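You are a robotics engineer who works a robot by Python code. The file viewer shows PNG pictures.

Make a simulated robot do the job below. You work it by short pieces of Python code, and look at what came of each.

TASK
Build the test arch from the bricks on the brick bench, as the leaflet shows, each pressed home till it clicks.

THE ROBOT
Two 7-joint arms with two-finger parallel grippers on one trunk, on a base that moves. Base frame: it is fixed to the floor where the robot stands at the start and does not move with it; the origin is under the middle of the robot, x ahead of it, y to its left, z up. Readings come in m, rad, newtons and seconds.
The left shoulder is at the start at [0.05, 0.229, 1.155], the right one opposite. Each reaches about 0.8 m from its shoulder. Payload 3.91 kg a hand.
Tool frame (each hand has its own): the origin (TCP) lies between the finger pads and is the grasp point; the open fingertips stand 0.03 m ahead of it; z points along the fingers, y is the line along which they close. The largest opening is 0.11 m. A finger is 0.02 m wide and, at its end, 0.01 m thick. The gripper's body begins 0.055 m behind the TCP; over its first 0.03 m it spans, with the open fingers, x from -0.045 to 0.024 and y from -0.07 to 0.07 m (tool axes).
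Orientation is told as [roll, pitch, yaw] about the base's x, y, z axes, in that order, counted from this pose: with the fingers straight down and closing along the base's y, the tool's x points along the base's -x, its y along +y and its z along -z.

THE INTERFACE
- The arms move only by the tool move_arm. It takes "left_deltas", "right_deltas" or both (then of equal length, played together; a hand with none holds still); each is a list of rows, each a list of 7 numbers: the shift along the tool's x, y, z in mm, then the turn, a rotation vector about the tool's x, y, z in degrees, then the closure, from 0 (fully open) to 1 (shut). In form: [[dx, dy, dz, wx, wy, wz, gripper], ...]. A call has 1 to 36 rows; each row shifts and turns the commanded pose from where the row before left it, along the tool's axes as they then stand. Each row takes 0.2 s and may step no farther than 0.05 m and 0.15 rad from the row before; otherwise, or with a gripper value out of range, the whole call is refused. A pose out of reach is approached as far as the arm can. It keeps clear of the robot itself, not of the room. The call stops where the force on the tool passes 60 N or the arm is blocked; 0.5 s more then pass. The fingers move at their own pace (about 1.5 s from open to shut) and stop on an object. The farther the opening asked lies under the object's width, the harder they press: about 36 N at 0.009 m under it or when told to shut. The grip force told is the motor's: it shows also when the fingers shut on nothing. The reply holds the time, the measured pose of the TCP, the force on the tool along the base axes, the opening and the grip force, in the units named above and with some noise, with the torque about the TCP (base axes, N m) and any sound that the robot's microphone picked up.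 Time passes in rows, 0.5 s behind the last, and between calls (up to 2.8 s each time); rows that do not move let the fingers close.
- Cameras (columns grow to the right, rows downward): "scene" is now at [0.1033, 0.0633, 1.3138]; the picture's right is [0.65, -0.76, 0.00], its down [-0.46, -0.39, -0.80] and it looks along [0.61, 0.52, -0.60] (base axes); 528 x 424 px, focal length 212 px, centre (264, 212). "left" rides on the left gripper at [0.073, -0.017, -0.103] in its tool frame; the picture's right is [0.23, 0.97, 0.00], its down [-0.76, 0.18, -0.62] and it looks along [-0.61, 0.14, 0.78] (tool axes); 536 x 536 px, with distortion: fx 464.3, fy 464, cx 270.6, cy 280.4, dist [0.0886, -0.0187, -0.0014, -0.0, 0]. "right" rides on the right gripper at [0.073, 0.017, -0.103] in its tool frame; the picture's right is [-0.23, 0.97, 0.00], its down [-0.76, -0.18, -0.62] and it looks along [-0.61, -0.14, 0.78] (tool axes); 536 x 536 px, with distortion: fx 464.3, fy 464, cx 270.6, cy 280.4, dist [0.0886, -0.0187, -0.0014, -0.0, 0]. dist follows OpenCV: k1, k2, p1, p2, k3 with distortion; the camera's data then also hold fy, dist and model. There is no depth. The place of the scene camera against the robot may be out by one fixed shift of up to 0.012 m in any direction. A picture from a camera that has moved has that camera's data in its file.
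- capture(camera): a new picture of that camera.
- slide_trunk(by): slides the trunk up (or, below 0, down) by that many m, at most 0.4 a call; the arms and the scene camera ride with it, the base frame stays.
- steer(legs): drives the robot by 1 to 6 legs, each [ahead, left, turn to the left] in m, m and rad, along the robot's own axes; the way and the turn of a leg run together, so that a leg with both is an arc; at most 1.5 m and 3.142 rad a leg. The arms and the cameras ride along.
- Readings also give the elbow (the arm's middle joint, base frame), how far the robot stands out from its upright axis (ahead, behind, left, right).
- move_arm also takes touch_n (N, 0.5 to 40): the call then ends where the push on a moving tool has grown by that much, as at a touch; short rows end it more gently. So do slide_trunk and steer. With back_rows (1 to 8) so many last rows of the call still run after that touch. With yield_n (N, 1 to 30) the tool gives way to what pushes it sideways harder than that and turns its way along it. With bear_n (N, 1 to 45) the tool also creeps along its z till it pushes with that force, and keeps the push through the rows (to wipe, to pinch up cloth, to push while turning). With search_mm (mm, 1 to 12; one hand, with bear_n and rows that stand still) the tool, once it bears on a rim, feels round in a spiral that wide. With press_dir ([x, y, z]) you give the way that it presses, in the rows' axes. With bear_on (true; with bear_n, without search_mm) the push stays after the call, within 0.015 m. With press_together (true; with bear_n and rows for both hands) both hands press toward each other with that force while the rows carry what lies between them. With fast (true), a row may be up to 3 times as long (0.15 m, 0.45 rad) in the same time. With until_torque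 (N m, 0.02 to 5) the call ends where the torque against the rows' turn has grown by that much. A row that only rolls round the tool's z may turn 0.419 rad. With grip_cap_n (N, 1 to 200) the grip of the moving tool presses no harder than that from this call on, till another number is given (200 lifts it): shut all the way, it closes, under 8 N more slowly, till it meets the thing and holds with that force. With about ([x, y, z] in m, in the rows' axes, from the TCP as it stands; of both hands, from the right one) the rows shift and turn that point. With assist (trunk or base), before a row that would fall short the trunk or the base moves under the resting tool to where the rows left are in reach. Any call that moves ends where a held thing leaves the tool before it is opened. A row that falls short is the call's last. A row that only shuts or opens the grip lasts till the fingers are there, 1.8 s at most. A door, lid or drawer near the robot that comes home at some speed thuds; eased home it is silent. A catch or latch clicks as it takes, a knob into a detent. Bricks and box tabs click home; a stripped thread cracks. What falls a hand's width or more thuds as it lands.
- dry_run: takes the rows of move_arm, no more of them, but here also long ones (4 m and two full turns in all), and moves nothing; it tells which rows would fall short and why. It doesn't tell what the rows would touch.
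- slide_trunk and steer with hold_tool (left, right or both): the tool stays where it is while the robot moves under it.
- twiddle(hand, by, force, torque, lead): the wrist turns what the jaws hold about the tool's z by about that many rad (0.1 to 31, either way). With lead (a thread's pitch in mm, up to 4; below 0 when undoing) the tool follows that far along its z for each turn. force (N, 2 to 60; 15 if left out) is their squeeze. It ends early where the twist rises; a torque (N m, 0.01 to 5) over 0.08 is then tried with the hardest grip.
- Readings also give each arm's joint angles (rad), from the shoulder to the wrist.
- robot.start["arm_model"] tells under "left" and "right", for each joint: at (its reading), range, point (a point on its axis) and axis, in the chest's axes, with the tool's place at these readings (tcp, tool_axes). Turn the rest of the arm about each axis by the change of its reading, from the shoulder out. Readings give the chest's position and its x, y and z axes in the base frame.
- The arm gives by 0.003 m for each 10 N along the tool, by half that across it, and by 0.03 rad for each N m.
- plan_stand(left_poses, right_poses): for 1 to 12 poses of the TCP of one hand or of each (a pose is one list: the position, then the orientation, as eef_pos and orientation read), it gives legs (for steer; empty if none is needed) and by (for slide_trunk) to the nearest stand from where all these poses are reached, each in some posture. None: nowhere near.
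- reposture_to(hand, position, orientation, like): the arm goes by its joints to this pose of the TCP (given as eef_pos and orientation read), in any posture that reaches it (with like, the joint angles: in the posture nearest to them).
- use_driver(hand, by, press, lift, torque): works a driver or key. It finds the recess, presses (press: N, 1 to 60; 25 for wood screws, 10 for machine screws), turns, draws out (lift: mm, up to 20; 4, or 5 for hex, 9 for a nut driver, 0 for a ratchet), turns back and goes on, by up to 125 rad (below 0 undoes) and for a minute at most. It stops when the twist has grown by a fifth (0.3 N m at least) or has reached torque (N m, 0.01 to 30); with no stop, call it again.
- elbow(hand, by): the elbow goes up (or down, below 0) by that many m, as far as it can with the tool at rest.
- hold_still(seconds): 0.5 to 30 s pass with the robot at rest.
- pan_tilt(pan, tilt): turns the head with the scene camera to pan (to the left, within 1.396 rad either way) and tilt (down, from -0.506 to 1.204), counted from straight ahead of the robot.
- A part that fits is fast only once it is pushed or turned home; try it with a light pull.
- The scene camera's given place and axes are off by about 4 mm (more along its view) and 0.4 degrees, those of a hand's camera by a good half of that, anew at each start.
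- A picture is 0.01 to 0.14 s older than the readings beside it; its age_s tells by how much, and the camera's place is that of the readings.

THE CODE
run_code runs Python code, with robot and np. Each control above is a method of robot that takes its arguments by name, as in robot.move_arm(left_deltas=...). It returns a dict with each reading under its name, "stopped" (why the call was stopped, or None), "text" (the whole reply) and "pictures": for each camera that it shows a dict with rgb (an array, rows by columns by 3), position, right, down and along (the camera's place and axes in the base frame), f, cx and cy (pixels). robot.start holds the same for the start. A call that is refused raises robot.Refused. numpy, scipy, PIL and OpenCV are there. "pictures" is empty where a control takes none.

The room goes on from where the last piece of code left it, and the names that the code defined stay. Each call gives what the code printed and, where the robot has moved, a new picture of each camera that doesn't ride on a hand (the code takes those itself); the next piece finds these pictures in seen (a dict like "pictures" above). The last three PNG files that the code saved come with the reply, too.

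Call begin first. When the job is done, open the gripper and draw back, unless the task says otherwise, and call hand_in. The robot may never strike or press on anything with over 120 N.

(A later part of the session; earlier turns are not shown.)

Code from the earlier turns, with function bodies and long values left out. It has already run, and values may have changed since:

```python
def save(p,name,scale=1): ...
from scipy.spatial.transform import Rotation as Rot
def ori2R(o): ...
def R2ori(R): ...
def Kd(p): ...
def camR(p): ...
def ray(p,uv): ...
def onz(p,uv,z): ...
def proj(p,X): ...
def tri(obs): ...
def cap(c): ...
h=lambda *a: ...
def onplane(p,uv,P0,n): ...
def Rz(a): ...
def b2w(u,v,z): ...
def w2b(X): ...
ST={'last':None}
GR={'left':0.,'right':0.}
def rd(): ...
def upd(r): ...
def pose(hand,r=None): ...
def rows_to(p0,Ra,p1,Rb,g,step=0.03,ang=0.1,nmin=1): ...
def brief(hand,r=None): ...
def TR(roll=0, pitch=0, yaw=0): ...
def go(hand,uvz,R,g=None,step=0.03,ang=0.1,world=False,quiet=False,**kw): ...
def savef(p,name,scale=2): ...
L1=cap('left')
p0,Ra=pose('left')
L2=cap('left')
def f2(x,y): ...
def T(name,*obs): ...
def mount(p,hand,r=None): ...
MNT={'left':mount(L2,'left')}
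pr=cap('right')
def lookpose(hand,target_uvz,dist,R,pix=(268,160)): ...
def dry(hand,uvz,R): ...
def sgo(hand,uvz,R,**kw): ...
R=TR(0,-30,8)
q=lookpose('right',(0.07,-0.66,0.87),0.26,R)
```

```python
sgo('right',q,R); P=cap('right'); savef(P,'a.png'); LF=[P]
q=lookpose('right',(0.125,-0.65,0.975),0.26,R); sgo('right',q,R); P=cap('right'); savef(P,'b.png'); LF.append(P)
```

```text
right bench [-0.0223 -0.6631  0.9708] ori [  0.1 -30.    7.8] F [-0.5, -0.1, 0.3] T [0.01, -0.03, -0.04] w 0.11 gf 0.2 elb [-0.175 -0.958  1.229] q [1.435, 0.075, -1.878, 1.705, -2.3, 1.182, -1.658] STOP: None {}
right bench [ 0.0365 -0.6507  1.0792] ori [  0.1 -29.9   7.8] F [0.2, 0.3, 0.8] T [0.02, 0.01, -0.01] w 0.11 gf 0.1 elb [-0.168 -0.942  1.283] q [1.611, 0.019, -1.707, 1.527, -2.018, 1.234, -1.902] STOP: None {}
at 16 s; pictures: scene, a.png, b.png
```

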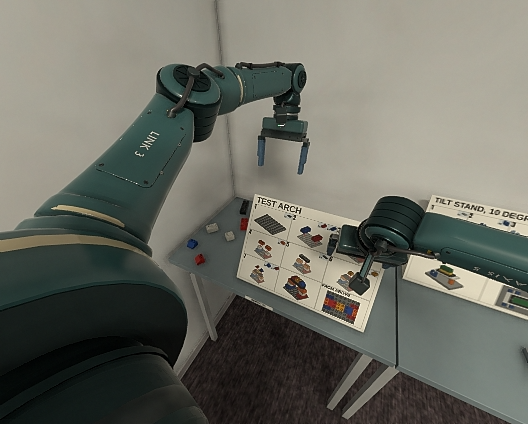

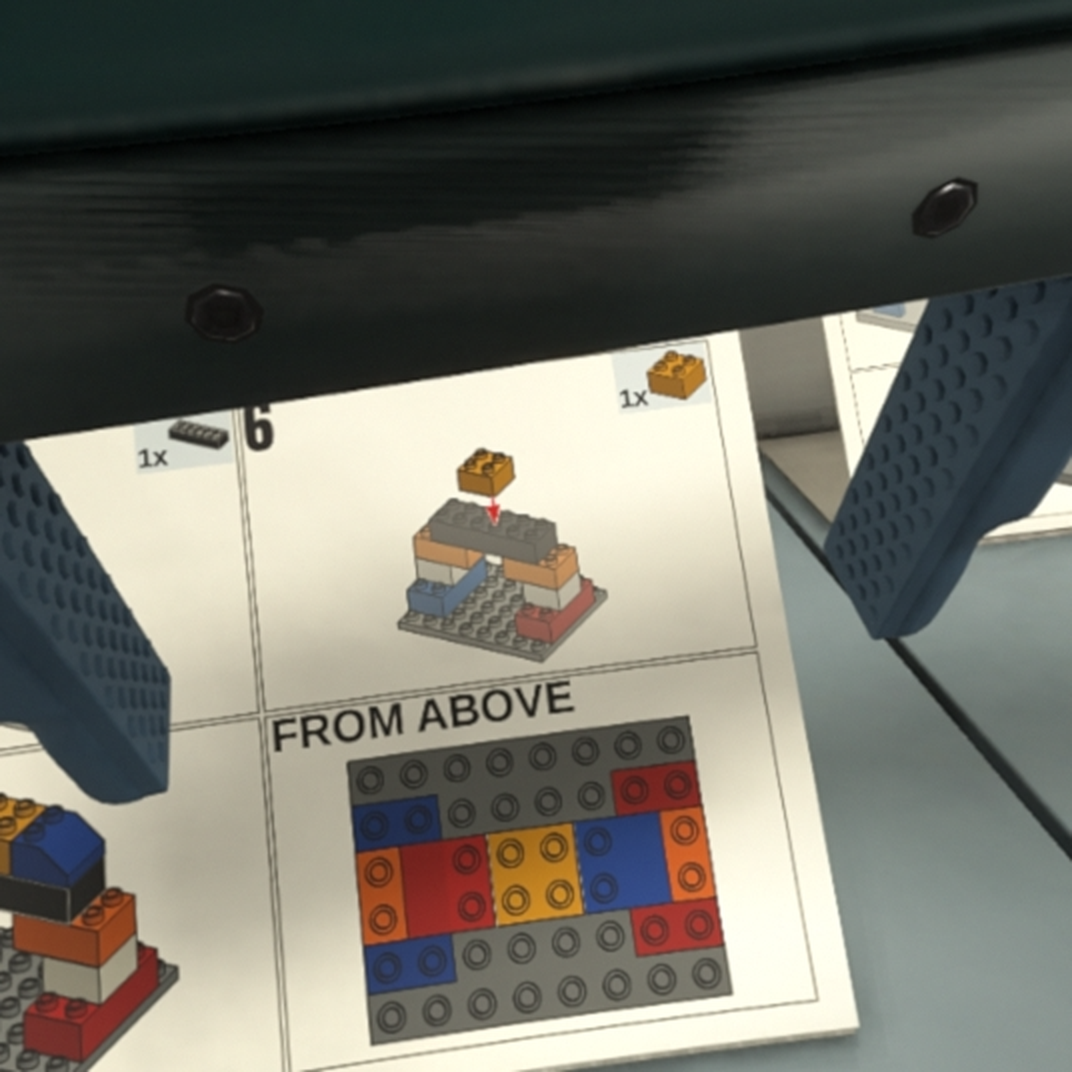

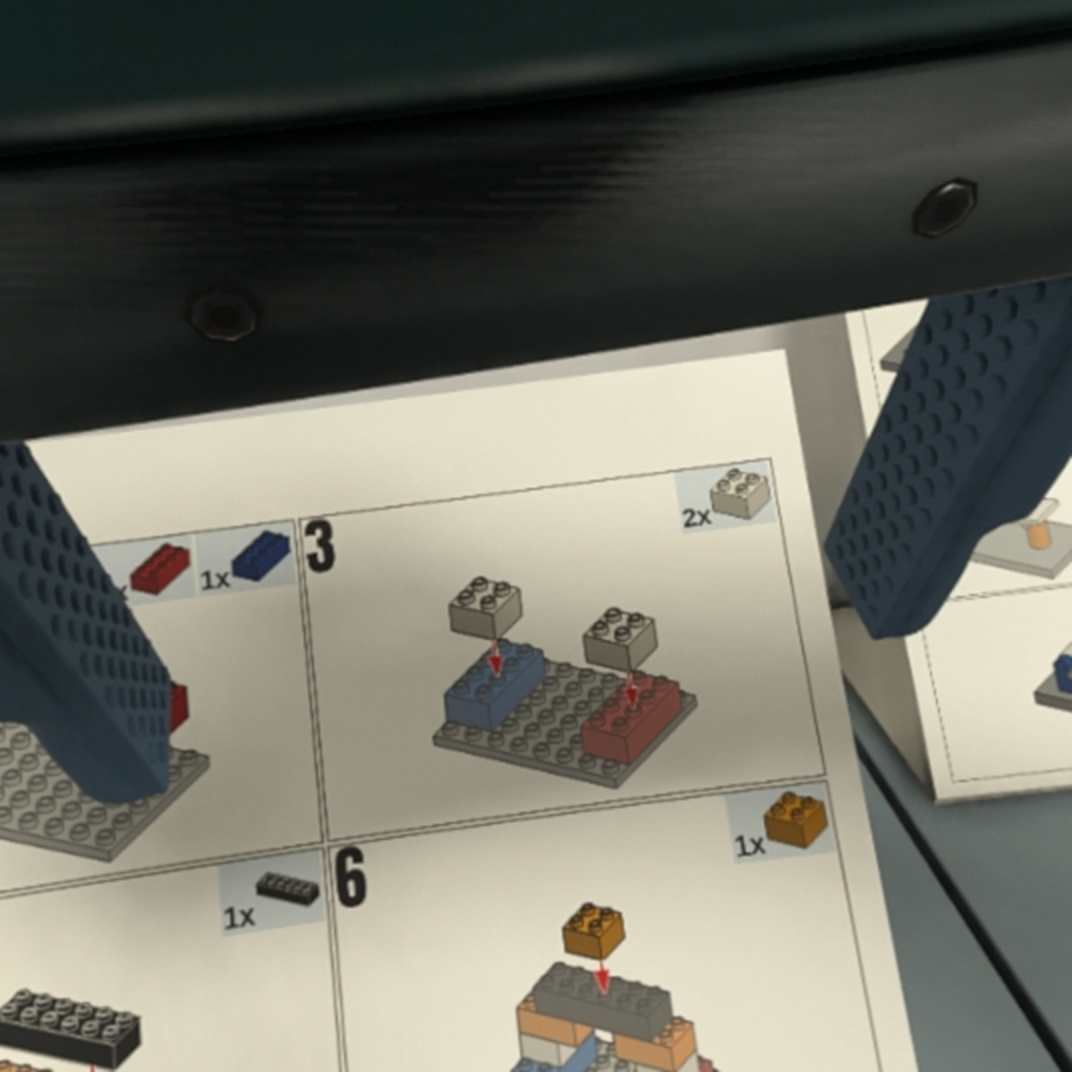

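```python
R=TR(0,-30,13)
q=lookpose('right',(0.125,-0.52,0.975),0.26,R); sgo('right',q,R); P=cap('right'); savef(P,'a.png'); LF.append(P)
q=lookpose('right',(0.075,-0.52,0.88),0.26,R); sgo('right',q,R); P=cap('right'); savef(P,'b.png'); LF.append(P)
R=TR(0,-30,25)
q=lookpose('right',(0.075,-0.40,0.88),0.26,R); sgo('right',q,R); P=cap('right'); savef(P,'c.png'); LF.append(P)
```

```text
right bench [ 0.0321 -0.5322  1.0756] ori [ -0.3 -30.   13.2] F [0.5, -0.4, -0.9] T [0.0, -0.03, -0.01] w 0.11 gf 0.0 elb [-0.167 -0.83   1.277] q [1.583, -0.333, -1.702, 1.192, -1.991, 1.215, -1.976] STOP: None {}
right bench [-0.0142 -0.5323  0.9808] ori [  0.4 -30.1  12.8] F [-0.1, 0.4, 0.7] T [0.03, -0.02, -0.05] w 0.11 gf 0.0 elb [-0.167 -0.839  1.225] q [1.415, -0.314, -1.864, 1.321, -2.194, 1.145, -1.756] STOP: None {}
NOT MOVED: right hand would fall short: row 2, 3 (row 2: joint 2 at its end (1 is at the shoulder); short by 0.023 m and 0.052 rad; no clear posture reaches the last pose from here; it does with the base 0.071 m ahead and 0.071 to the left; it does with the tool turned by [0.349, 0.279, 0.262] rad about the base axes; with assist the robot looks for a place from which the rows are in reach)
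Traceback (most recent call last):
  File "code11", line 6, in <module>
    q=lookpose('right',(0.075,-0.40,0.88),0.26,R); sgo('right',q,R); P=cap('right'); savef(P,'c.png'); LF.append(P)
                                                   ~~~^^^^^^^^^^^^^
  File "code9", line 19, in sgo
    print('NOT MOVED:',t); raise RuntimeError('unreachable')
                           ^^^^^^^^^^^^^^^^^^^^^^^^^^^^^^^^^
RuntimeError: unreachable
at 19 s; pictures: scene, a.png, b.png
```

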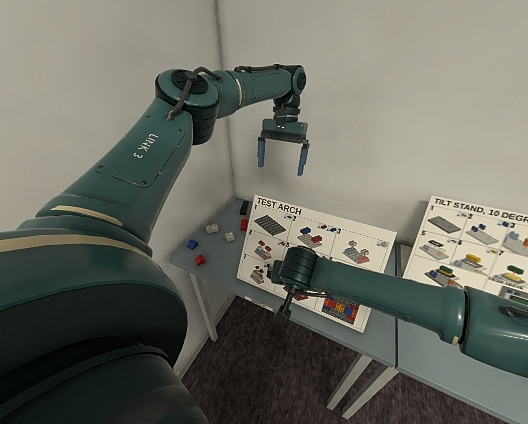

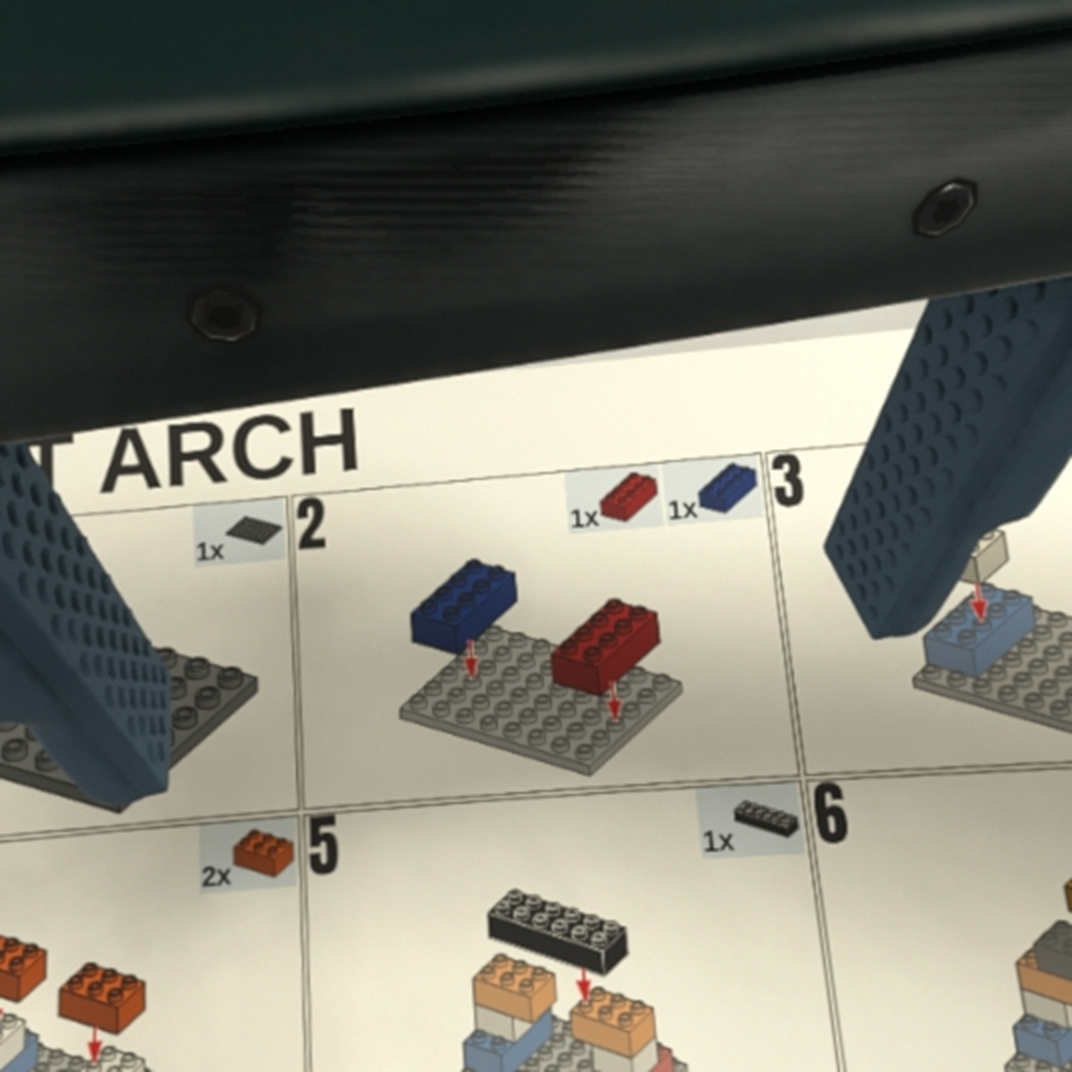

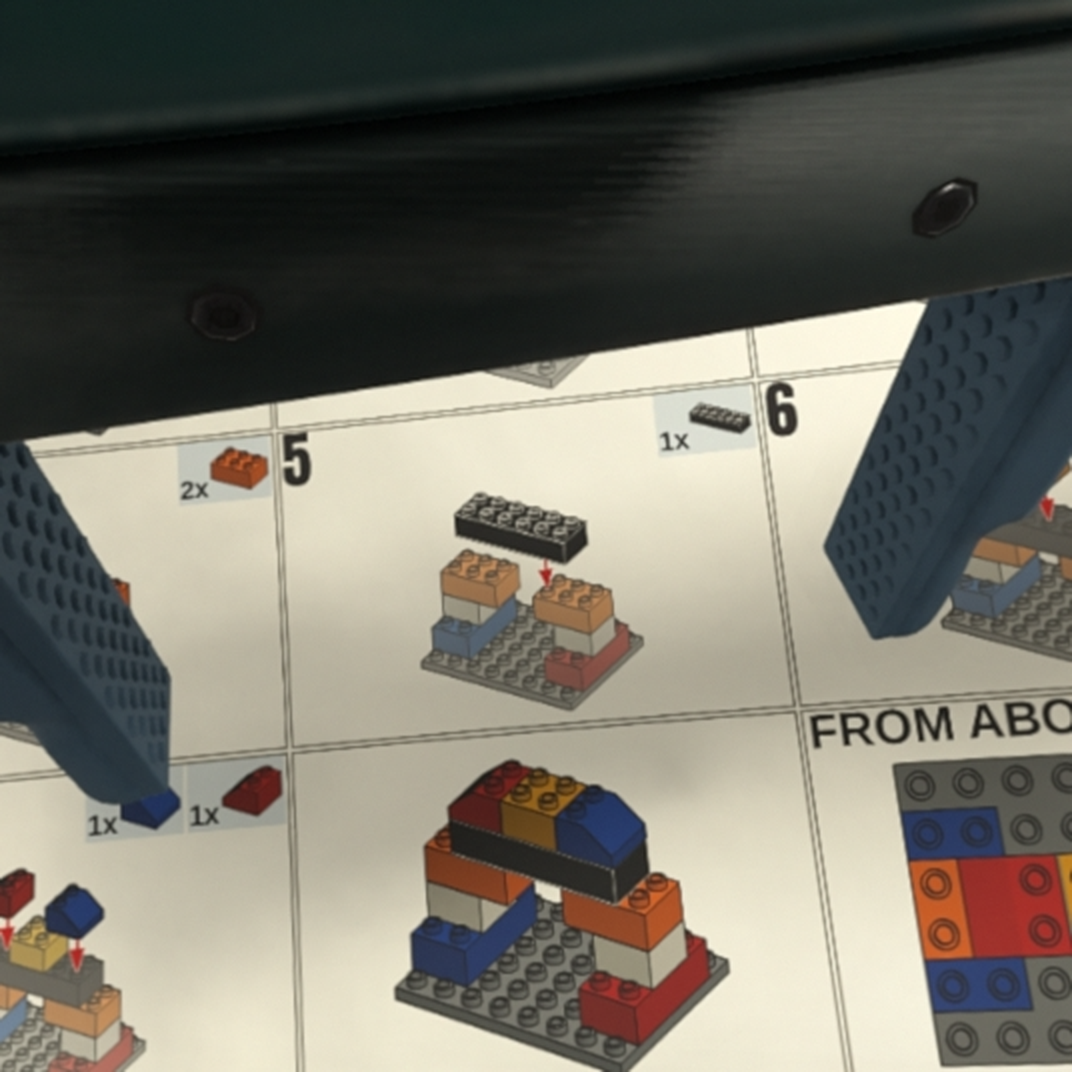

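```python
sgo('right',(-0.08,-0.75,1.15),TR(0,0,0))
sgo('right',(-0.12,-0.78,1.15),TR(0,40,0))
P=cap('right'); savef(P,'a.png'); PB=P
upd(robot.pan_tilt(pan=0.2,tilt=1.2)); S1=cap('scene'); save(S1,'b.png',2)
print(ST['last']['stands out'])
```

```text
right bench [-0.0803 -0.7456  1.1511] ori [-0.1 -0.3  0.3] F [0.2, -0.2, -0.1] T [-0.02, 0.0, -0.02] w 0.11 gf 0.0 elb [-0.2   -1.022  1.317] q [1.703, 0.298, -1.513, 1.77, -1.433, 1.639, -1.911] STOP: None {}
right bench [-0.1193 -0.7816  1.1479] ori [-0.4 40.3 -0.2] F [-0.2, -0.3, 0.2] T [-0.01, 0.0, 0.02] w 0.11 gf 0.0 elb [-0.19  -1.006  1.326] q [1.742, 0.248, -1.759, 1.445, -0.817, 1.871, -2.161] STOP: None {}
[0.64, 0.295, 0.471, 0.349]
at 25 s; pictures: scene, a.png, b.png
```

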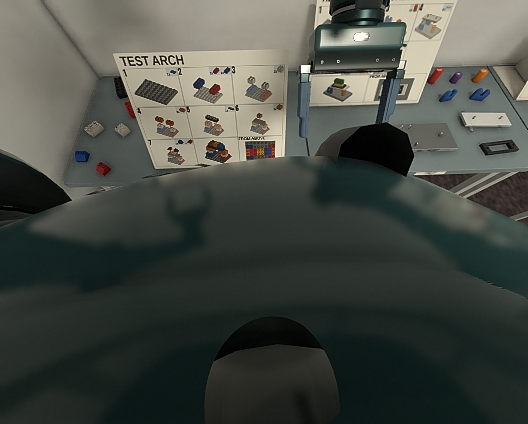

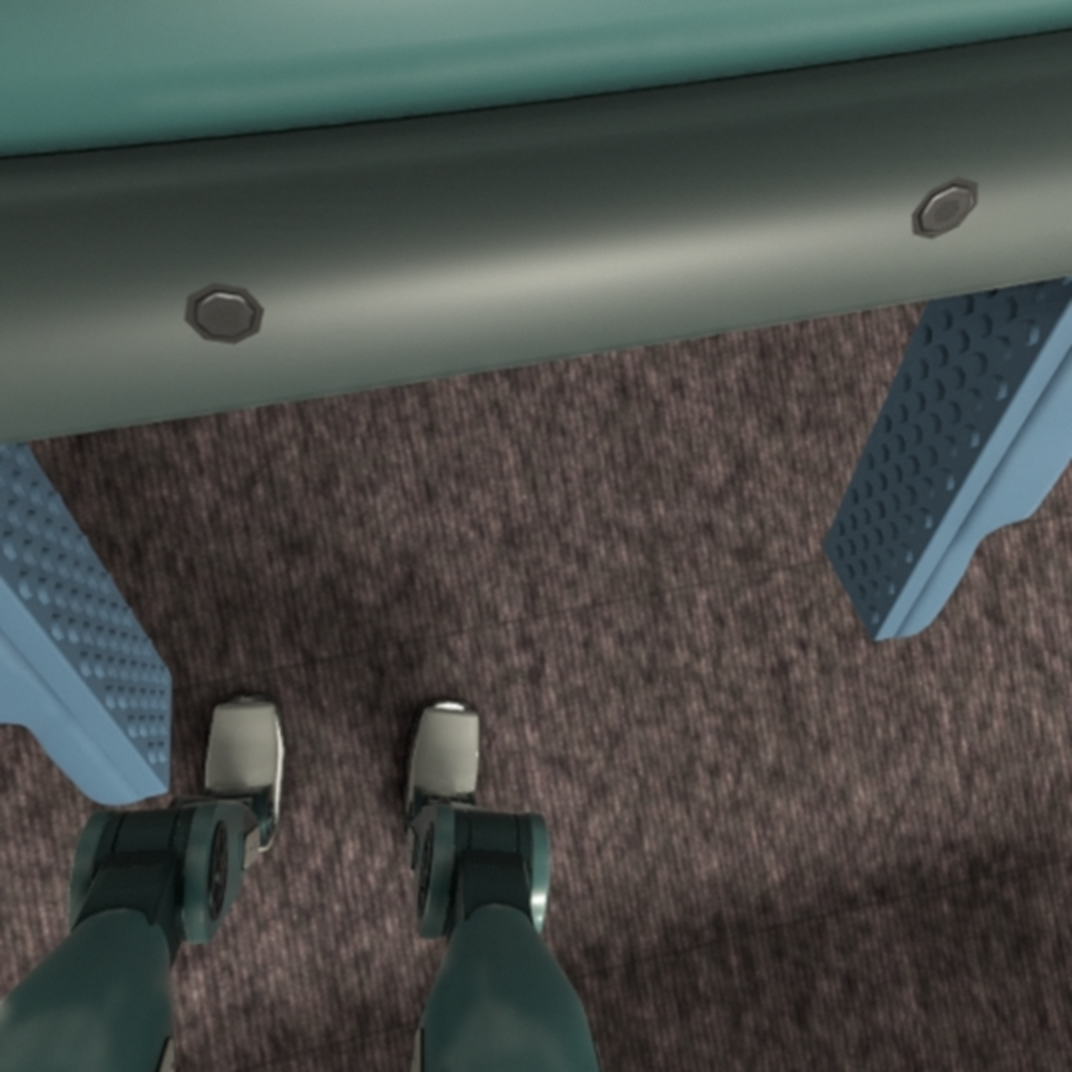

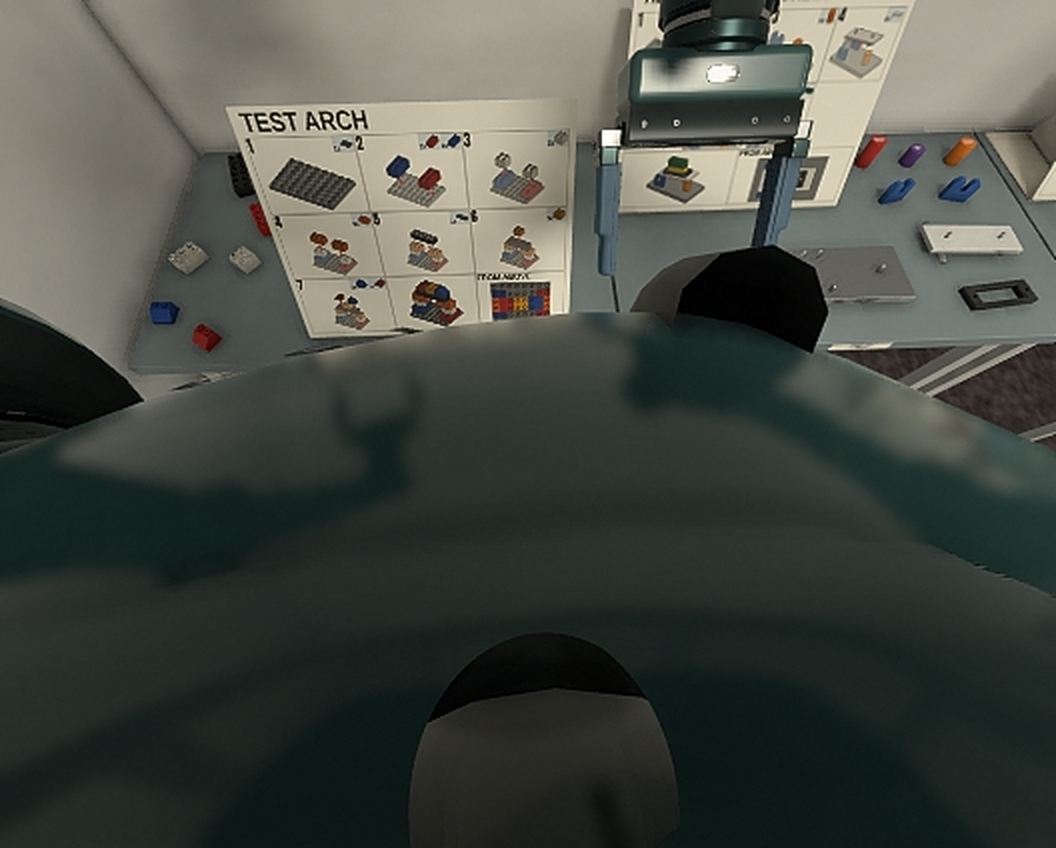

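```python
print('toe',onz(PB,f2(450,703),0.03),onz(PB,f2(248,697),0.03))
R=TR(0,62,0)
print(dry('right',(-0.15,-0.80,1.12),R))
sgo('right',(-0.15,-0.80,1.12),R)
PB2=cap('right'); savef(PB2,'a.png')
upd(robot.pan_tilt(pan=0.5,tilt=0.7))
```

```text
toe [ 0.0995 -0.129   0.03  ] [0.1004 0.1305 0.03  ]
every row is in reach
right bench [-0.1521 -0.8011  1.1189] ori [ 0.5 62.  -0. ] F [0.6, 0.2, 0.7] T [0.0, 0.0, 0.01] w 0.11 gf 0.0 elb [-0.187 -1.003  1.3  ] q [1.679, 0.229, -1.951, 1.374, -0.572, 1.979, -2.248] STOP: None {}
at 27 s; pictures: scene, a.png
```

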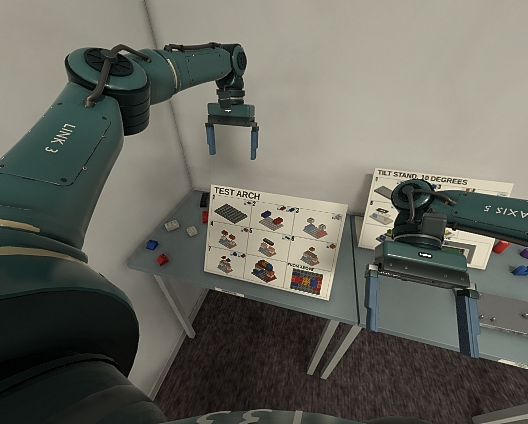

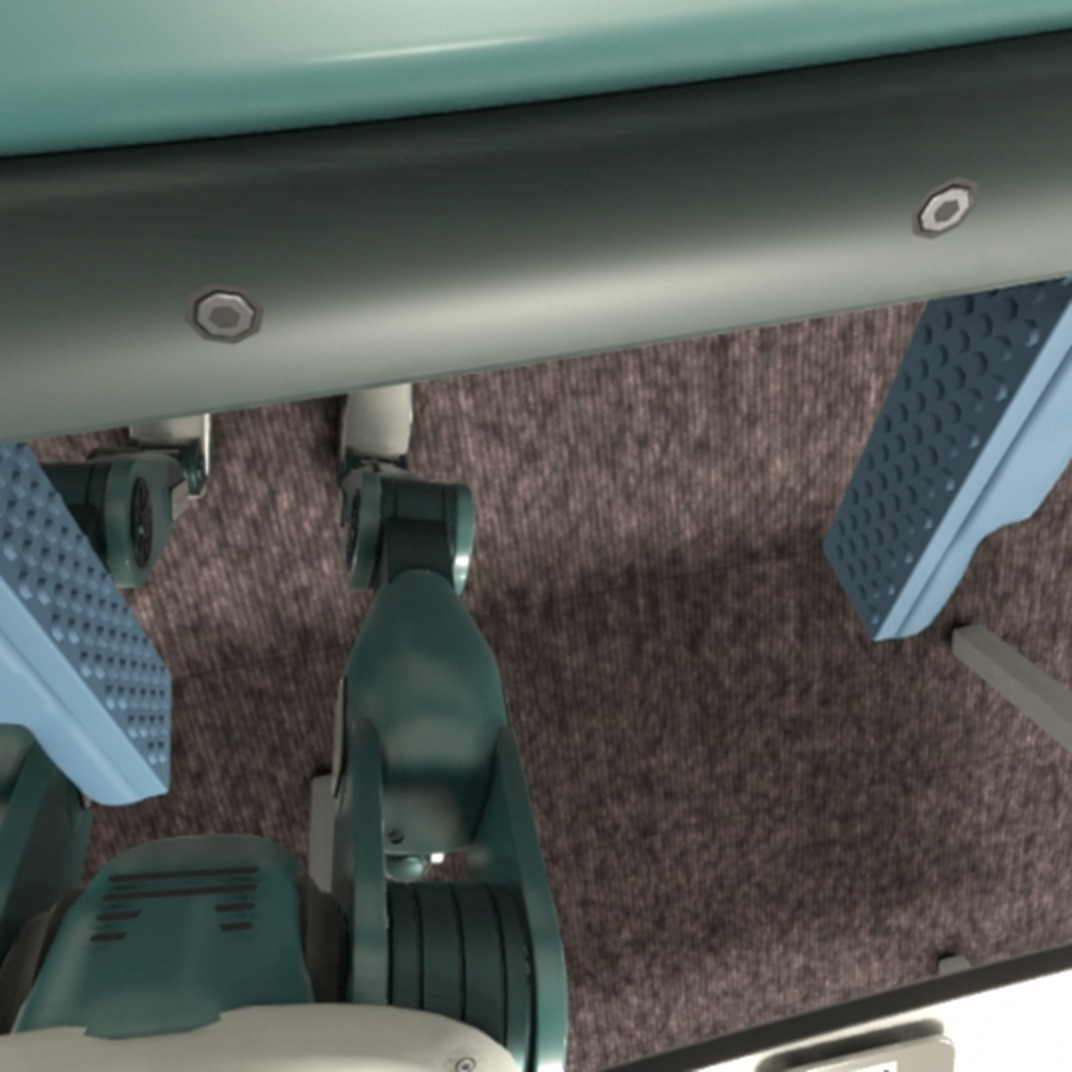

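```python
sgo('right',(-0.12,-0.85,1.17),TR(0,0,0))
AM=robot.start['arm_model']
def fk(hand,q):
    m=AM[hand];R=np.eye(3);t=np.zeros(3);pts=[];axs=[]
    for i in range(7):
        a=np.array(m['axis'][i]);a=a/np.linalg.norm(a);p=np.array(m['point'][i])
        pts.append(R@p+t);axs.append(R@a)
        th=q[i]-m['at'][i]
        Kx=np.array([[0,-a[2],a[1]],[a[2],0,-a[0]],[-a[1],a[0],0]])
        Ri=np.eye(3)+np.sin(th)*Kx+(1-np.cos(th))*Kx@Kx
        t=R@(p-Ri@p)+t;R=R@Ri
    return R@np.array(m['tcp'])+t,R@np.array(m['tool_axes']).T,np.array(pts),np.array(axs)
r=ST['last']
for hd in ['left','right']:
    t,R,pts,_=fk(hd,r[hd+'_joint angles']);C=np.array(r['chest axes']).T
    print(C@t+r['chest position']-r[hd+'_eef_pos'],R2ori(C@R)-r[hd+'_orientation'],C@pts[3]+r['chest position']-r[hd+'_elbow'])
sgo('left',(0.05,-0.3,1.2),TR(0,0,0),g=1)
sgo('left',(0.0,-0.22,1.1),TR(0,0,0),g=1)
L3=cap('left');savef(L3,'a.png')
```

```text
right bench [-0.1198 -0.85    1.1716] ori [ 0.  -0.2  0.5] F [0.2, -0.2, -0.7] T [-0.01, -0.02, 0.01] w 0.11 gf 0.1 elb [-0.289 -1.099  1.4  ] q [2.087, 0.632, -1.874, 2.005, -1.19, 1.414, -2.114] STOP: None {}
[-0.0003  0.0011 -0.0008] [ 0.0006 -0.0016 -0.0012] [ 0.0006  0.0005 -0.0013]
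[-0.0006  0.0002 -0.0004] [ 0.0039 -0.0004 -0.0001] [-0.0003  0.0023 -0.0009]
left bench [ 0.0459 -0.2973  1.1997] ori [-0.1 -0.6 -0.1] F [-0.2, -0.2, -0.1] T [-0.02, 0.02, 0.0] w 0.0001 gf 25.6 elb [-0.225 -0.167  1.355] q [-0.578, 1.861, 0.726, 1.649, 1.82, -1.667, 0.511] STOP: None {}
left bench [ 0.0021 -0.2172  1.0999] ori [0.3 0.1 0.4] F [-0.2, 0.0, 0.2] T [0.0, 0.0, -0.01] w 0.0001 gf 25.7 elb [-0.279 -0.135  1.249] q [-0.517, 1.464, 0.646, 1.737, 1.497, -1.714, 0.353] STOP: None {}
at 33 s; pictures: scene, a.png
```

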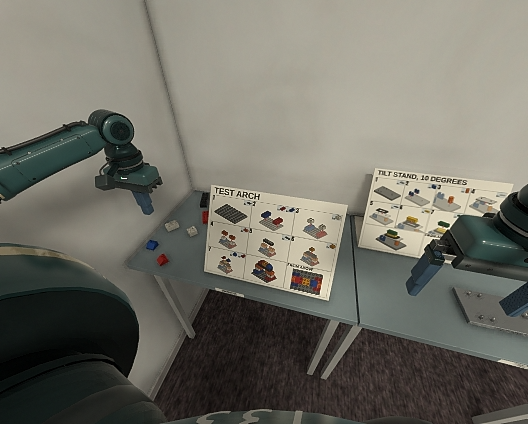

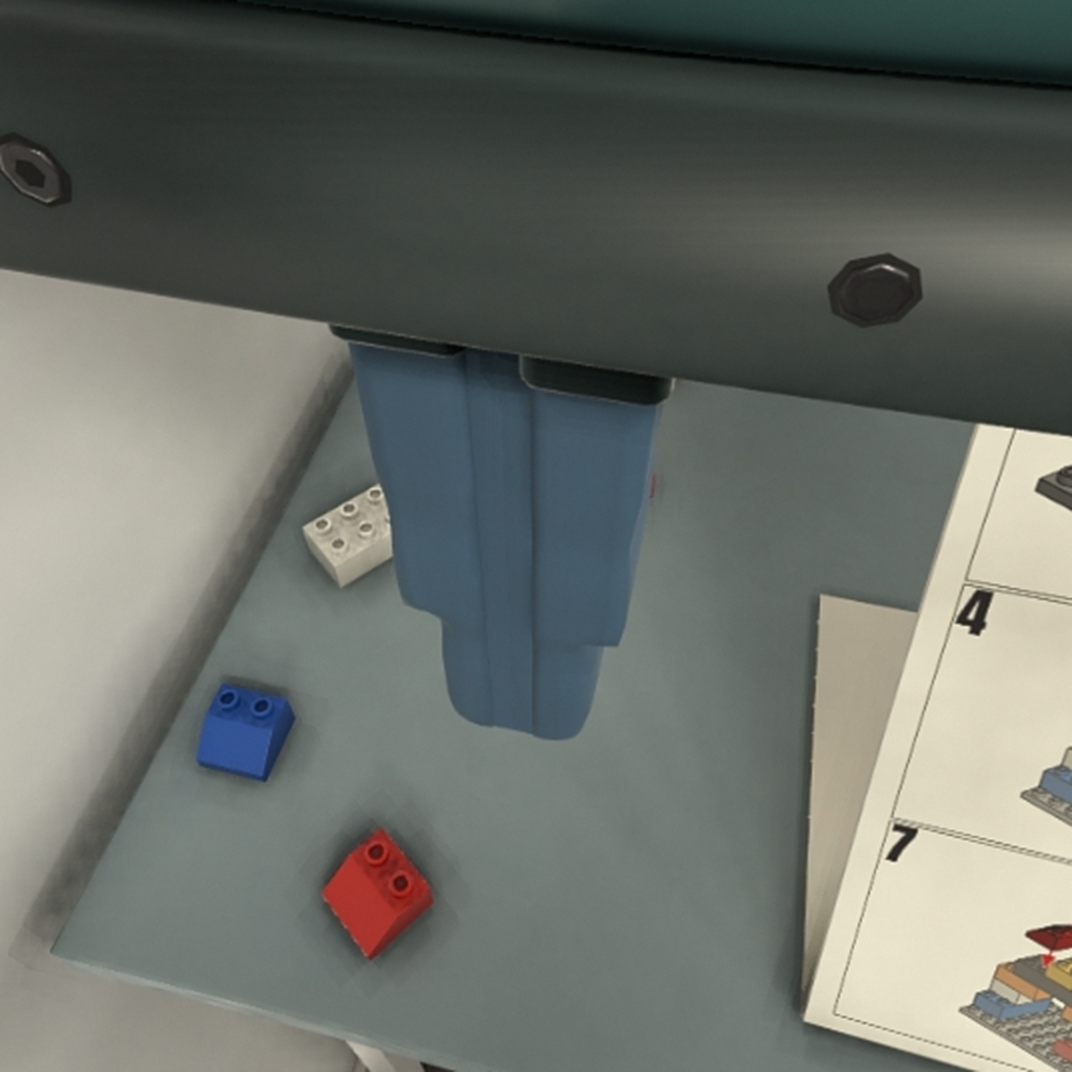

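```python
T('blue slope stud',(L1,(70,934)),(L3,(228,697)))
T('white23 stud',(L1,(175,731)),(L3,(322,524)))
T('leaf foot',(L1,(648,790)),(L3,(821,595)))
sgo('left',(0.03,-0.21,0.98),TR(0,0,0),g=1)
sgo('left',(0.04,-0.21,0.90),TR(0,0,0),g=1)
L4=cap('left');savef(L4,'a.png')
r=upd(robot.hold_still(seconds=1));brief('left')
print(dry('left',(0.04,-0.21,0.79),TR()))
```

```text
blue slope stud [ 0.0852 -0.0606  0.8293] [array([2. , 0.7]), array([-2., -1.])]
white23 stud [ 0.1849 -0.0644  0.8288] [array([1.5, 0.6]), array([-1.5, -0.8])]
leaf foot [ 0.2148 -0.3155  0.8084] [array([1.1, 0.8]), array([-1.2, -0.7])]
left bench [ 0.0289 -0.2119  0.9806] ori [-0.2  0.1 -0.1] F [0.1, -0.6, -0.1] T [-0.01, -0.03, -0.03] w 0.0001 gf 25.7 elb [-0.24  -0.152  1.302] q [-0.796, 1.73, 0.349, 1.566, 1.702, -1.124, 0.291] STOP: None {}
left bench [ 0.0403 -0.2101  0.9002] ori [-0.1  0.  -0.2] F [-0.2, -0.3, 0.9] T [0.0, -0.04, -0.03] w 0.0001 gf 25.1 elb [-0.162 -0.2    1.317] q [-1.183, 2.023, 0.251, 1.375, 2.094, -0.7, 0.133] STOP: None {}
left bench [ 0.0398 -0.2098  0.9005] ori [-0.1  0.  -0.2] F [0.2, 0.6, -0.4] T [-0.01, 0.03, 0.02] w 0.0001 gf 26.0 elb [-0.163 -0.198  1.316] q [-1.18, 2.021, 0.251, 1.377, 2.089, -0.702, 0.134] STOP: None {}
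left hand would fall short: row 1, 2, 3 (row 1: joint 1 at its end (1 is at the shoulder); short by 0.029 m and 0.0 rad; another posture of the arm reaches the last pose; with assist the robot looks for a place from which the rows are in reach)
at 36 s; pictures: scene, a.png
```

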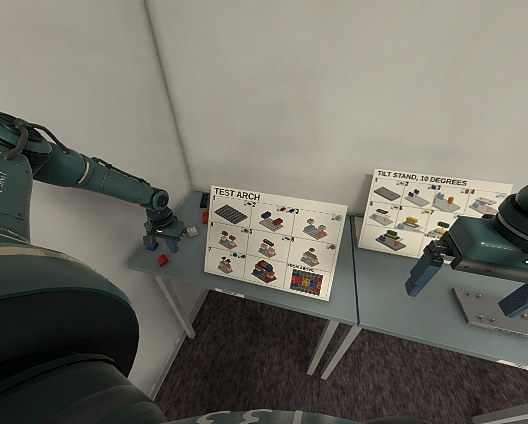

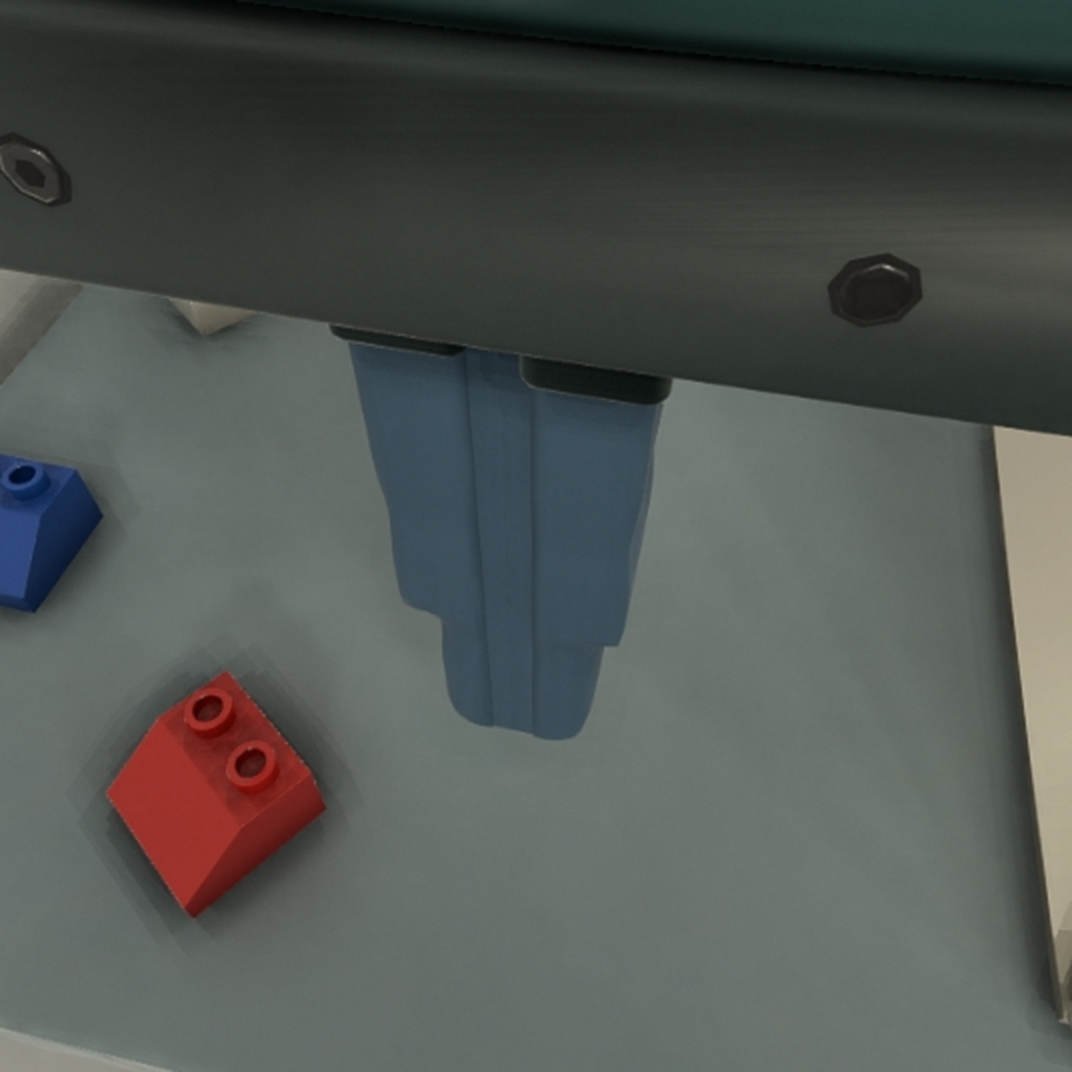

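```python
r=upd(robot.slide_trunk(by=-0.10,hold_tool='left'));brief('left');print(r['chest position'])
print(dry('left',(0.04,-0.21,0.82),TR()))
sgo('left',(0.04,-0.21,0.865),TR())
L5=cap('left')
r=go('left',(0.04,-0.21,0.815),TR(),step=0.002,touch_n=3)
print(r['text'])
```

```text
left bench [ 0.0393 -0.2104  0.901 ] ori [-0.1  0.  -0.2] F [-0.1, 0.3, 0.7] T [-0.01, 0.03, 0.0] w 0.0001 gf 25.5 elb [-0.206 -0.18   1.26 ] q [-0.648, 1.965, 0.003, 1.531, 1.993, -0.942, 0.195] STOP: None {}
[-0.0014, 0.0009, 1.1768]
every row is in reach
left bench [ 0.0397 -0.2095  0.8641] ori [-0.1 -0.1  0.3] F [0.6, 0.1, -0.1] T [-0.01, 0.03, -0.04] w 0.0001 gf 25.0 elb [-0.193 -0.185  1.243] q [-0.834, 1.967, 0.094, 1.489, 2.002, -0.855, 0.195] STOP: None {}
left bench [ 0.0399 -0.2092  0.8299] ori [-0.1  0.2 -0.1] F [-0.9, 0.5, 2.5] T [0.0, 0.01, 0.01] w 0.0001 gf 25.1 elb [-0.176 -0.191  1.229] q [-1.025, 1.99, 0.187, 1.431, 2.039, -0.777, 0.164] STOP: stopped in row 20 (left hand): the force on the tool changed by as much as was asked; the commanded pose now lies on the row's line, as far along as the tool got {}
clock: 44.4
left_eef_pos: [0.3843, 0.5447, 0.8299]
left_orientation: [-0.002, 0.004, 0.242]
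left_contact_force: [-0.9, 0.5, 2.5]
left_torque: [0.0, 0.01, 0.01]
left_gripper_width: 0.0001
left_gripper_force: 25.1
left_joint angles: [-1.025, 1.99, 0.187, 1.431, 2.039, -0.777, 0.164]
left_elbow: [0.1707, 0.5099, 1.2288]
right_eef_pos: [0.3837, -0.1158, 1.0717]
right_orientation: [0.002, -0.003, 0.253]
right_contact_force: [1.0, 0.6, 0.7]
right_torque: [0.01, 0.0, 0.03]
right_gripper_width: 0.11
right_gripper_force: 0.2
right_joint angles: [2.087, 0.628, -1.88, 2.004, -1.19, 1.41, -2.114]
right_elbow: [0.2814, -0.396, 1.3012]
left joints allow a turn about the tool's z of: [3.142, -3.316]
trunk travel left (down, up): [-0.398, 0.105]
robot x, y, heading: [0.0004, -0.0002, 0.002]
stands out: [0.433, 0.295, 0.605, 0.462]
chest position: [-0.0014, 0.0008, 1.1768]
chest axes: [[1.0, 0.0, 0.0], [0.0, 1.0, 0.0001], [0.0, -0.0001, 1.0]]
head pan, tilt: [0.499, 0.7]
stopped in row 20 (left hand): the force on the tool changed by as much as was asked; the commanded pose now lies on the row's line, as far along as the tool got
at 44 s; pictures: scene
```

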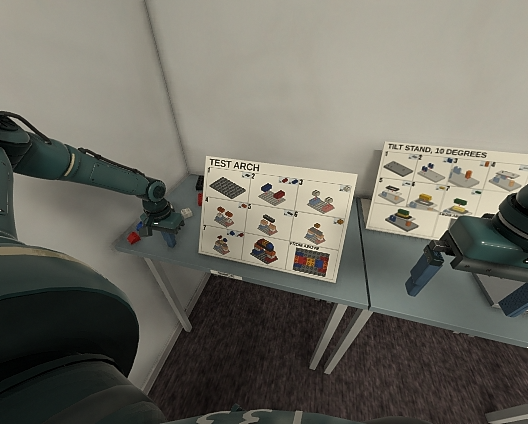

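```python
sgo('left',(0.04,-0.21,0.93),TR(),g=0)
L6=cap('left')
sgo('left',(0.02,-0.22,1.05),TR(0,0,15),g=0)
L7=cap('left');savef(L7,'a.png')
zb=0.8
for n,p,uv in [('back edge',L2,(140,331)),('back edge',L2,(600,405)),('back edge',L2,(1050,474)),('corner',L1,(316,360)),('left edge',L1,(170,670)),('left edge',L1,(0,1020)),('FL',L3,(52,952)),('left',L3,(352,380)),('front',L3,(500,1065)),('leaf foot',L1,(648,790)),('leaf foot',L3,(821,595)),('leaf BL',L3,(806,1020)),('leaf BL',L4,(1062,1020)),('leaf BR',LF[0],(858,1032)),('gap',LF[0],(1070,858)),('gap',LF[0],(770,495))]:
    print(n,w2b(onz(p,f2(*uv),zb)))
T('leaf TR',(LF[1],(786,350)),(S1,2*(535.5-np.array([577,99])/2)-0.5))
for n,p,uv in [('orange',L2,(850,498)),('blue',L2,(492,476)),('yellow',L1,(512,512)),('black',L1,(412,450)),('red',L1,(462,622)),('white22',L1,(383,779)),('white23',L1,(212,724)),('bslope',L1,(85,940)),('rslope',L3,(388,868))]:
    print(n,w2b(onz(p,f2(*uv),0.824)))
```

```text
left bench [ 0.0404 -0.2131  0.9315] ori [ 0.3 -0.2 -0. ] F [-0.1, -0.3, 0.6] T [-0.01, 0.02, 0.02] w 0.1102 gf 0.0 elb [-0.219 -0.174  1.269] q [-0.518, 1.958, -0.031, 1.562, 1.963, -1.023, 0.225] STOP: None {}
left bench [ 0.0187 -0.2176  1.0476] ori [ 0.   0.1 14.9] F [-0.4, -0.4, -1.0] T [-0.01, 0.01, 0.03] w 0.1102 gf 0.1 elb [-0.268 -0.179  1.325] q [-0.066, 2.091, -0.251, 1.662, 2.091, -1.241, 0.456] STOP: None {}
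back edge [ 0.48   -0.0293  0.8   ]
back edge [ 0.4834 -0.3594  0.8   ]
back edge [ 0.4858 -0.6383  0.8   ]
corner [ 0.4757 -0.0305  0.8   ]
left edge [ 0.2259 -0.0332  0.8   ]
left edge [ 0.0475 -0.0354  0.8   ]
FL [-0.018  -0.0266  0.8   ]
left [ 0.3158 -0.0259  0.8   ]
front [-0.0161 -0.2081  0.8   ]
leaf foot [ 0.2169 -0.3171  0.8   ]
leaf foot [ 0.2214 -0.316   0.8   ]
leaf BL [ 0.0257 -0.3169  0.8   ]
leaf BL [ 0.0273 -0.3177  0.8   ]
leaf BR [ 0.0324 -0.7324  0.8   ]
gap [ 0.0795 -0.815   0.8   ]
gap [ 0.3838 -0.8188  0.8   ]
leaf TR [ 0.1618 -0.7312  1.0676] [array([-7.7, -2.9]), array([-1.5, -1.2])]
orange [ 0.4299 -0.5186  0.824 ]
blue [ 0.4017 -0.3071  0.824 ]
yellow [ 0.3611 -0.2072  0.824 ]
black [ 0.3944 -0.1318  0.824 ]
red [ 0.2807 -0.1969  0.824 ]
white22 [ 0.1845 -0.1808  0.824 ]
white23 [ 0.1935 -0.0815  0.824 ]
bslope [ 0.0844 -0.0682  0.824 ]
rslope [ 0.0337 -0.1499  0.824 ]
at 47 s; pictures: scene, a.png
```

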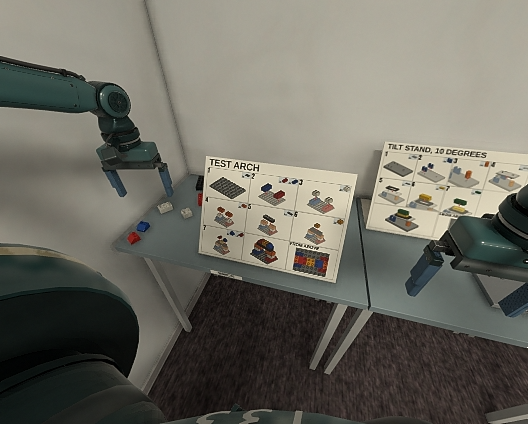

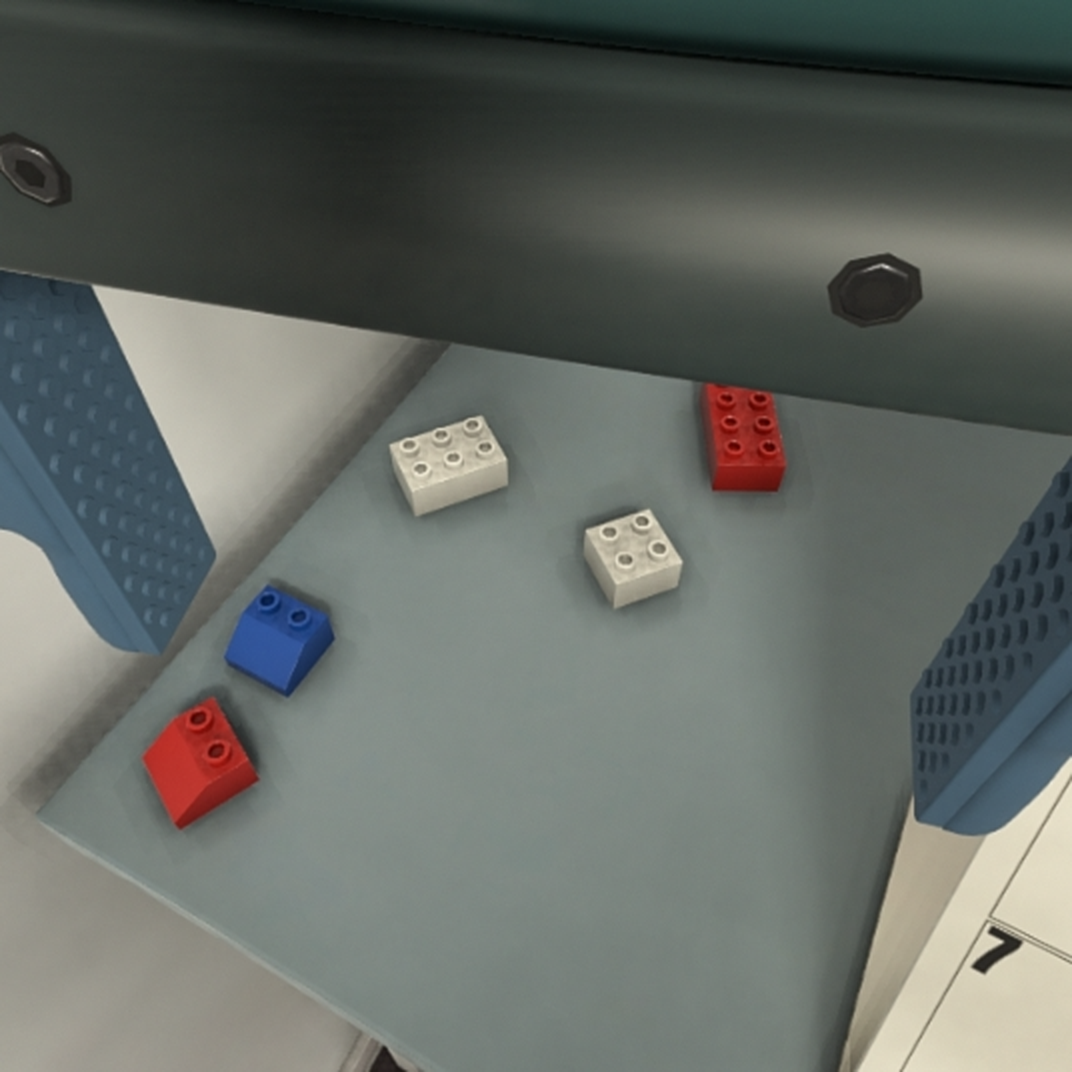

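```python
def vline(obs):
    A=[];b=[]
    for p,uv in obs:
        v=ray(p,uv)[:2];v/=np.linalg.norm(v);n=np.array([-v[1],v[0]]);A.append(n);b.append(n@p['position'][:2])
    x=np.linalg.lstsq(np.array(A),np.array(b),rcond=None)[0];return w2b([*x,0])
print('room corner',vline([(L1,f2(291,322)),(L2,f2(108,300))]))
def ik(hand,pc,Rc,q0,it=60,elb=None):
    lo,hi=np.array(AM[hand]['range']).T;q=np.clip(np.array(q0,float),lo+.02,hi-.02)
    for k in range(it):
        t,R,pts,ax=fk(hand,q)
        e=np.r_[pc-t,0.3*Rot.from_matrix(Rc@R.T).as_rotvec()]
        if np.linalg.norm(e)<2e-4: return q
        J=np.r_[np.cross(ax,t-pts).T,0.3*ax.T]
        dq=J.T@np.linalg.solve(J@J.T+1e-4*np.eye(6),e)
        dq*=min(1,0.4/np.abs(dq).max())
        q=np.clip(q+dq,lo+.02,hi-.02)
    return None
# leaflet prism cross-section (u,z), v range
LPOLY=np.array([[0.024,0.80],[0.222,0.80],[0.178,1.068],[0.166,1.072]]);LV=(-0.735,-0.313)
def dpoly(P):
    d=np.full(len(P),9.);ins=np.ones(len(P),bool)
    for i in range(4):
        a=LPOLY[i];b=LPOLY[(i+1)%4];e=b-a;t=np.clip((P-a)@e/(e@e),0,1)
        d=np.minimum(d,np.linalg.norm(P-a-t[:,None]*e,axis=1));ins&=(e[0]*(P-a)[:,1]-e[1]*(P-a)[:,0])>0
    return np.where(ins,0,d)
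WALLV=-0.010;WALLU=0.50
def dscene(X):
    dv=np.maximum(0,np.maximum(LV[0]-X[:,1],X[:,1]-LV[1]))
    return np.hypot(dpoly(X[:,[0,2]]),dv),WALLV-X[:,1],WALLU-X[:,0]
def handpts(hand):
    s=-1 if hand=='left' else 1
    P=[[x,y,z,0.] for x in(-0.045,-0.01,0.024) for y in(-0.07,-0.035,0,0.035,0.07) for z in(-0.055,-0.085,-0.11)]
    P+=[[0.08,s*0.018,-0.11,0.027],[0,0,-0.135,0.05]]
    return np.array(P)
def clear(hand,q,Cp,CR):
    t,R,pts,ax=fk(hand,q);S=[]
    for a,b,ra,rb in [(pts[1],pts[3],0.065,0.065),(pts[3],pts[4],0.065,0.055),(pts[4],pts[5],0.055,0.045),(pts[5],pts[5],0.06,0.06)]:
        for s in np.linspace(0,1,12): S.append([*(a+(b-a)*s),ra+(rb-ra)*s])
    S=np.array(S);H=handpts(hand);H=np.c_[H[:,:3]@R.T+t,H[:,3]]
    out=[]
    for A in (S,H):
        X=A[:,:3]@CR.T+Cp
        out.append([float((d-A[:,3]).min()) for d in dscene(X)])
    return np.array(out)   # rows arm/hand; cols leaflet,left wall,back wall
rng=np.random.default_rng(0)
def sols(hand,uvz,Rb,Cp,CR,n=40):
    lo,hi=np.array(AM[hand]['range']).T;out=[]
    pc=CR.T@(np.array(uvz)-Cp);Rc=CR.T@Rb
    for i in range(n):
        q=ik(hand,pc,Rc,rng.uniform(lo,hi)*0.8+0.1*(lo+hi))
        if q is not None: out.append((clear(hand,q,Cp,CR),q,CR@fk(hand,q)[2][3]+Cp))
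    return sorted(out,key=lambda x:-x[0][0].min())
def BR(roll=0,pitch=0,yaw=0): return ori2R(np.radians([roll,pitch,yaw]))
import time;t0=time.time()
for stand in [(-0.2,-0.63),(-0.15,-0.63),(-0.2,-0.5),(-0.2,-0.8)]:
    Cp=np.array([*stand,1.275]);CR=np.eye(3)
    for hand in ['left','right']:
        S=sols(hand,(0.305,-0.48,0.84),BR(),Cp,CR,60)
        print(stand,hand,len(S))
        for c,q,e in S[:2]: print('   ',np.round(c.ravel(),3),np.round(q,2),np.round(e,2))
print(time.time()-t0)
```

```text
room corner [ 0.4847 -0.0143  0.    ]
(-0.2, -0.63) left 23
    [0.042 0.277 0.135 0.    0.4   0.145] [ 1.57  0.19 -2.55  1.22  2.04 -0.68  0.8 ] [ 0.16 -0.35  1.26]
    [0.04  0.269 0.135 0.    0.4   0.145] [ 1.55  0.22 -2.49  1.22  1.96 -0.71  0.83] [ 0.15 -0.34  1.25]
(-0.2, -0.63) right 0
(-0.15, -0.63) left 28
    [0.058 0.257 0.135 0.    0.4   0.145] [ 1.61  0.26 -2.55  1.47  1.79 -0.62  1.08] [ 0.2  -0.33  1.27]
    [0.058 0.257 0.135 0.    0.4   0.145] [ 1.61  0.26 -2.55  1.47  1.79 -0.62  1.08] [ 0.2  -0.33  1.27]
(-0.15, -0.63) right 0
(-0.2, -0.5) left 32
    [0.037 0.196 0.135 0.    0.4   0.145] [ 1.5  -0.13 -2.55  0.98  2.19 -0.77  0.88] [ 0.15 -0.32  1.24]
    [0.035 0.196 0.135 0.    0.4   0.145] [ 1.47 -0.08 -2.43  0.98  2.04 -0.82  0.92] [ 0.15 -0.31  1.23]
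(-0.2, -0.5) right 19
    [0.026 0.41  0.135 0.    0.4   0.145] [ 1.39 -0.17 -2.35  0.84  1.99 -0.91  0.93] [ 0.15 -0.66  1.21]
    [0.016 0.41  0.135 0.    0.4   0.145] [ 1.31 -0.1  -2.12  0.84 -1.41  1.01 -2.17] [ 0.14 -0.68  1.19]
(-0.2, -0.8) left 37
    [0.028 0.338 0.135 0.    0.4   0.145] [ 1.56  0.57 -2.52  1.21 -1.12  0.7  -2.71] [ 0.12 -0.41  1.25]
    [0.012 0.313 0.135 0.    0.4   0.145] [ 1.42  0.68 -2.21  1.21 -1.4   0.85 -2.64] [ 0.1  -0.39  1.23]
(-0.2, -0.8) right 0
16.69296407699585
at 47 s; pictures: none, as the robot has not moved
```

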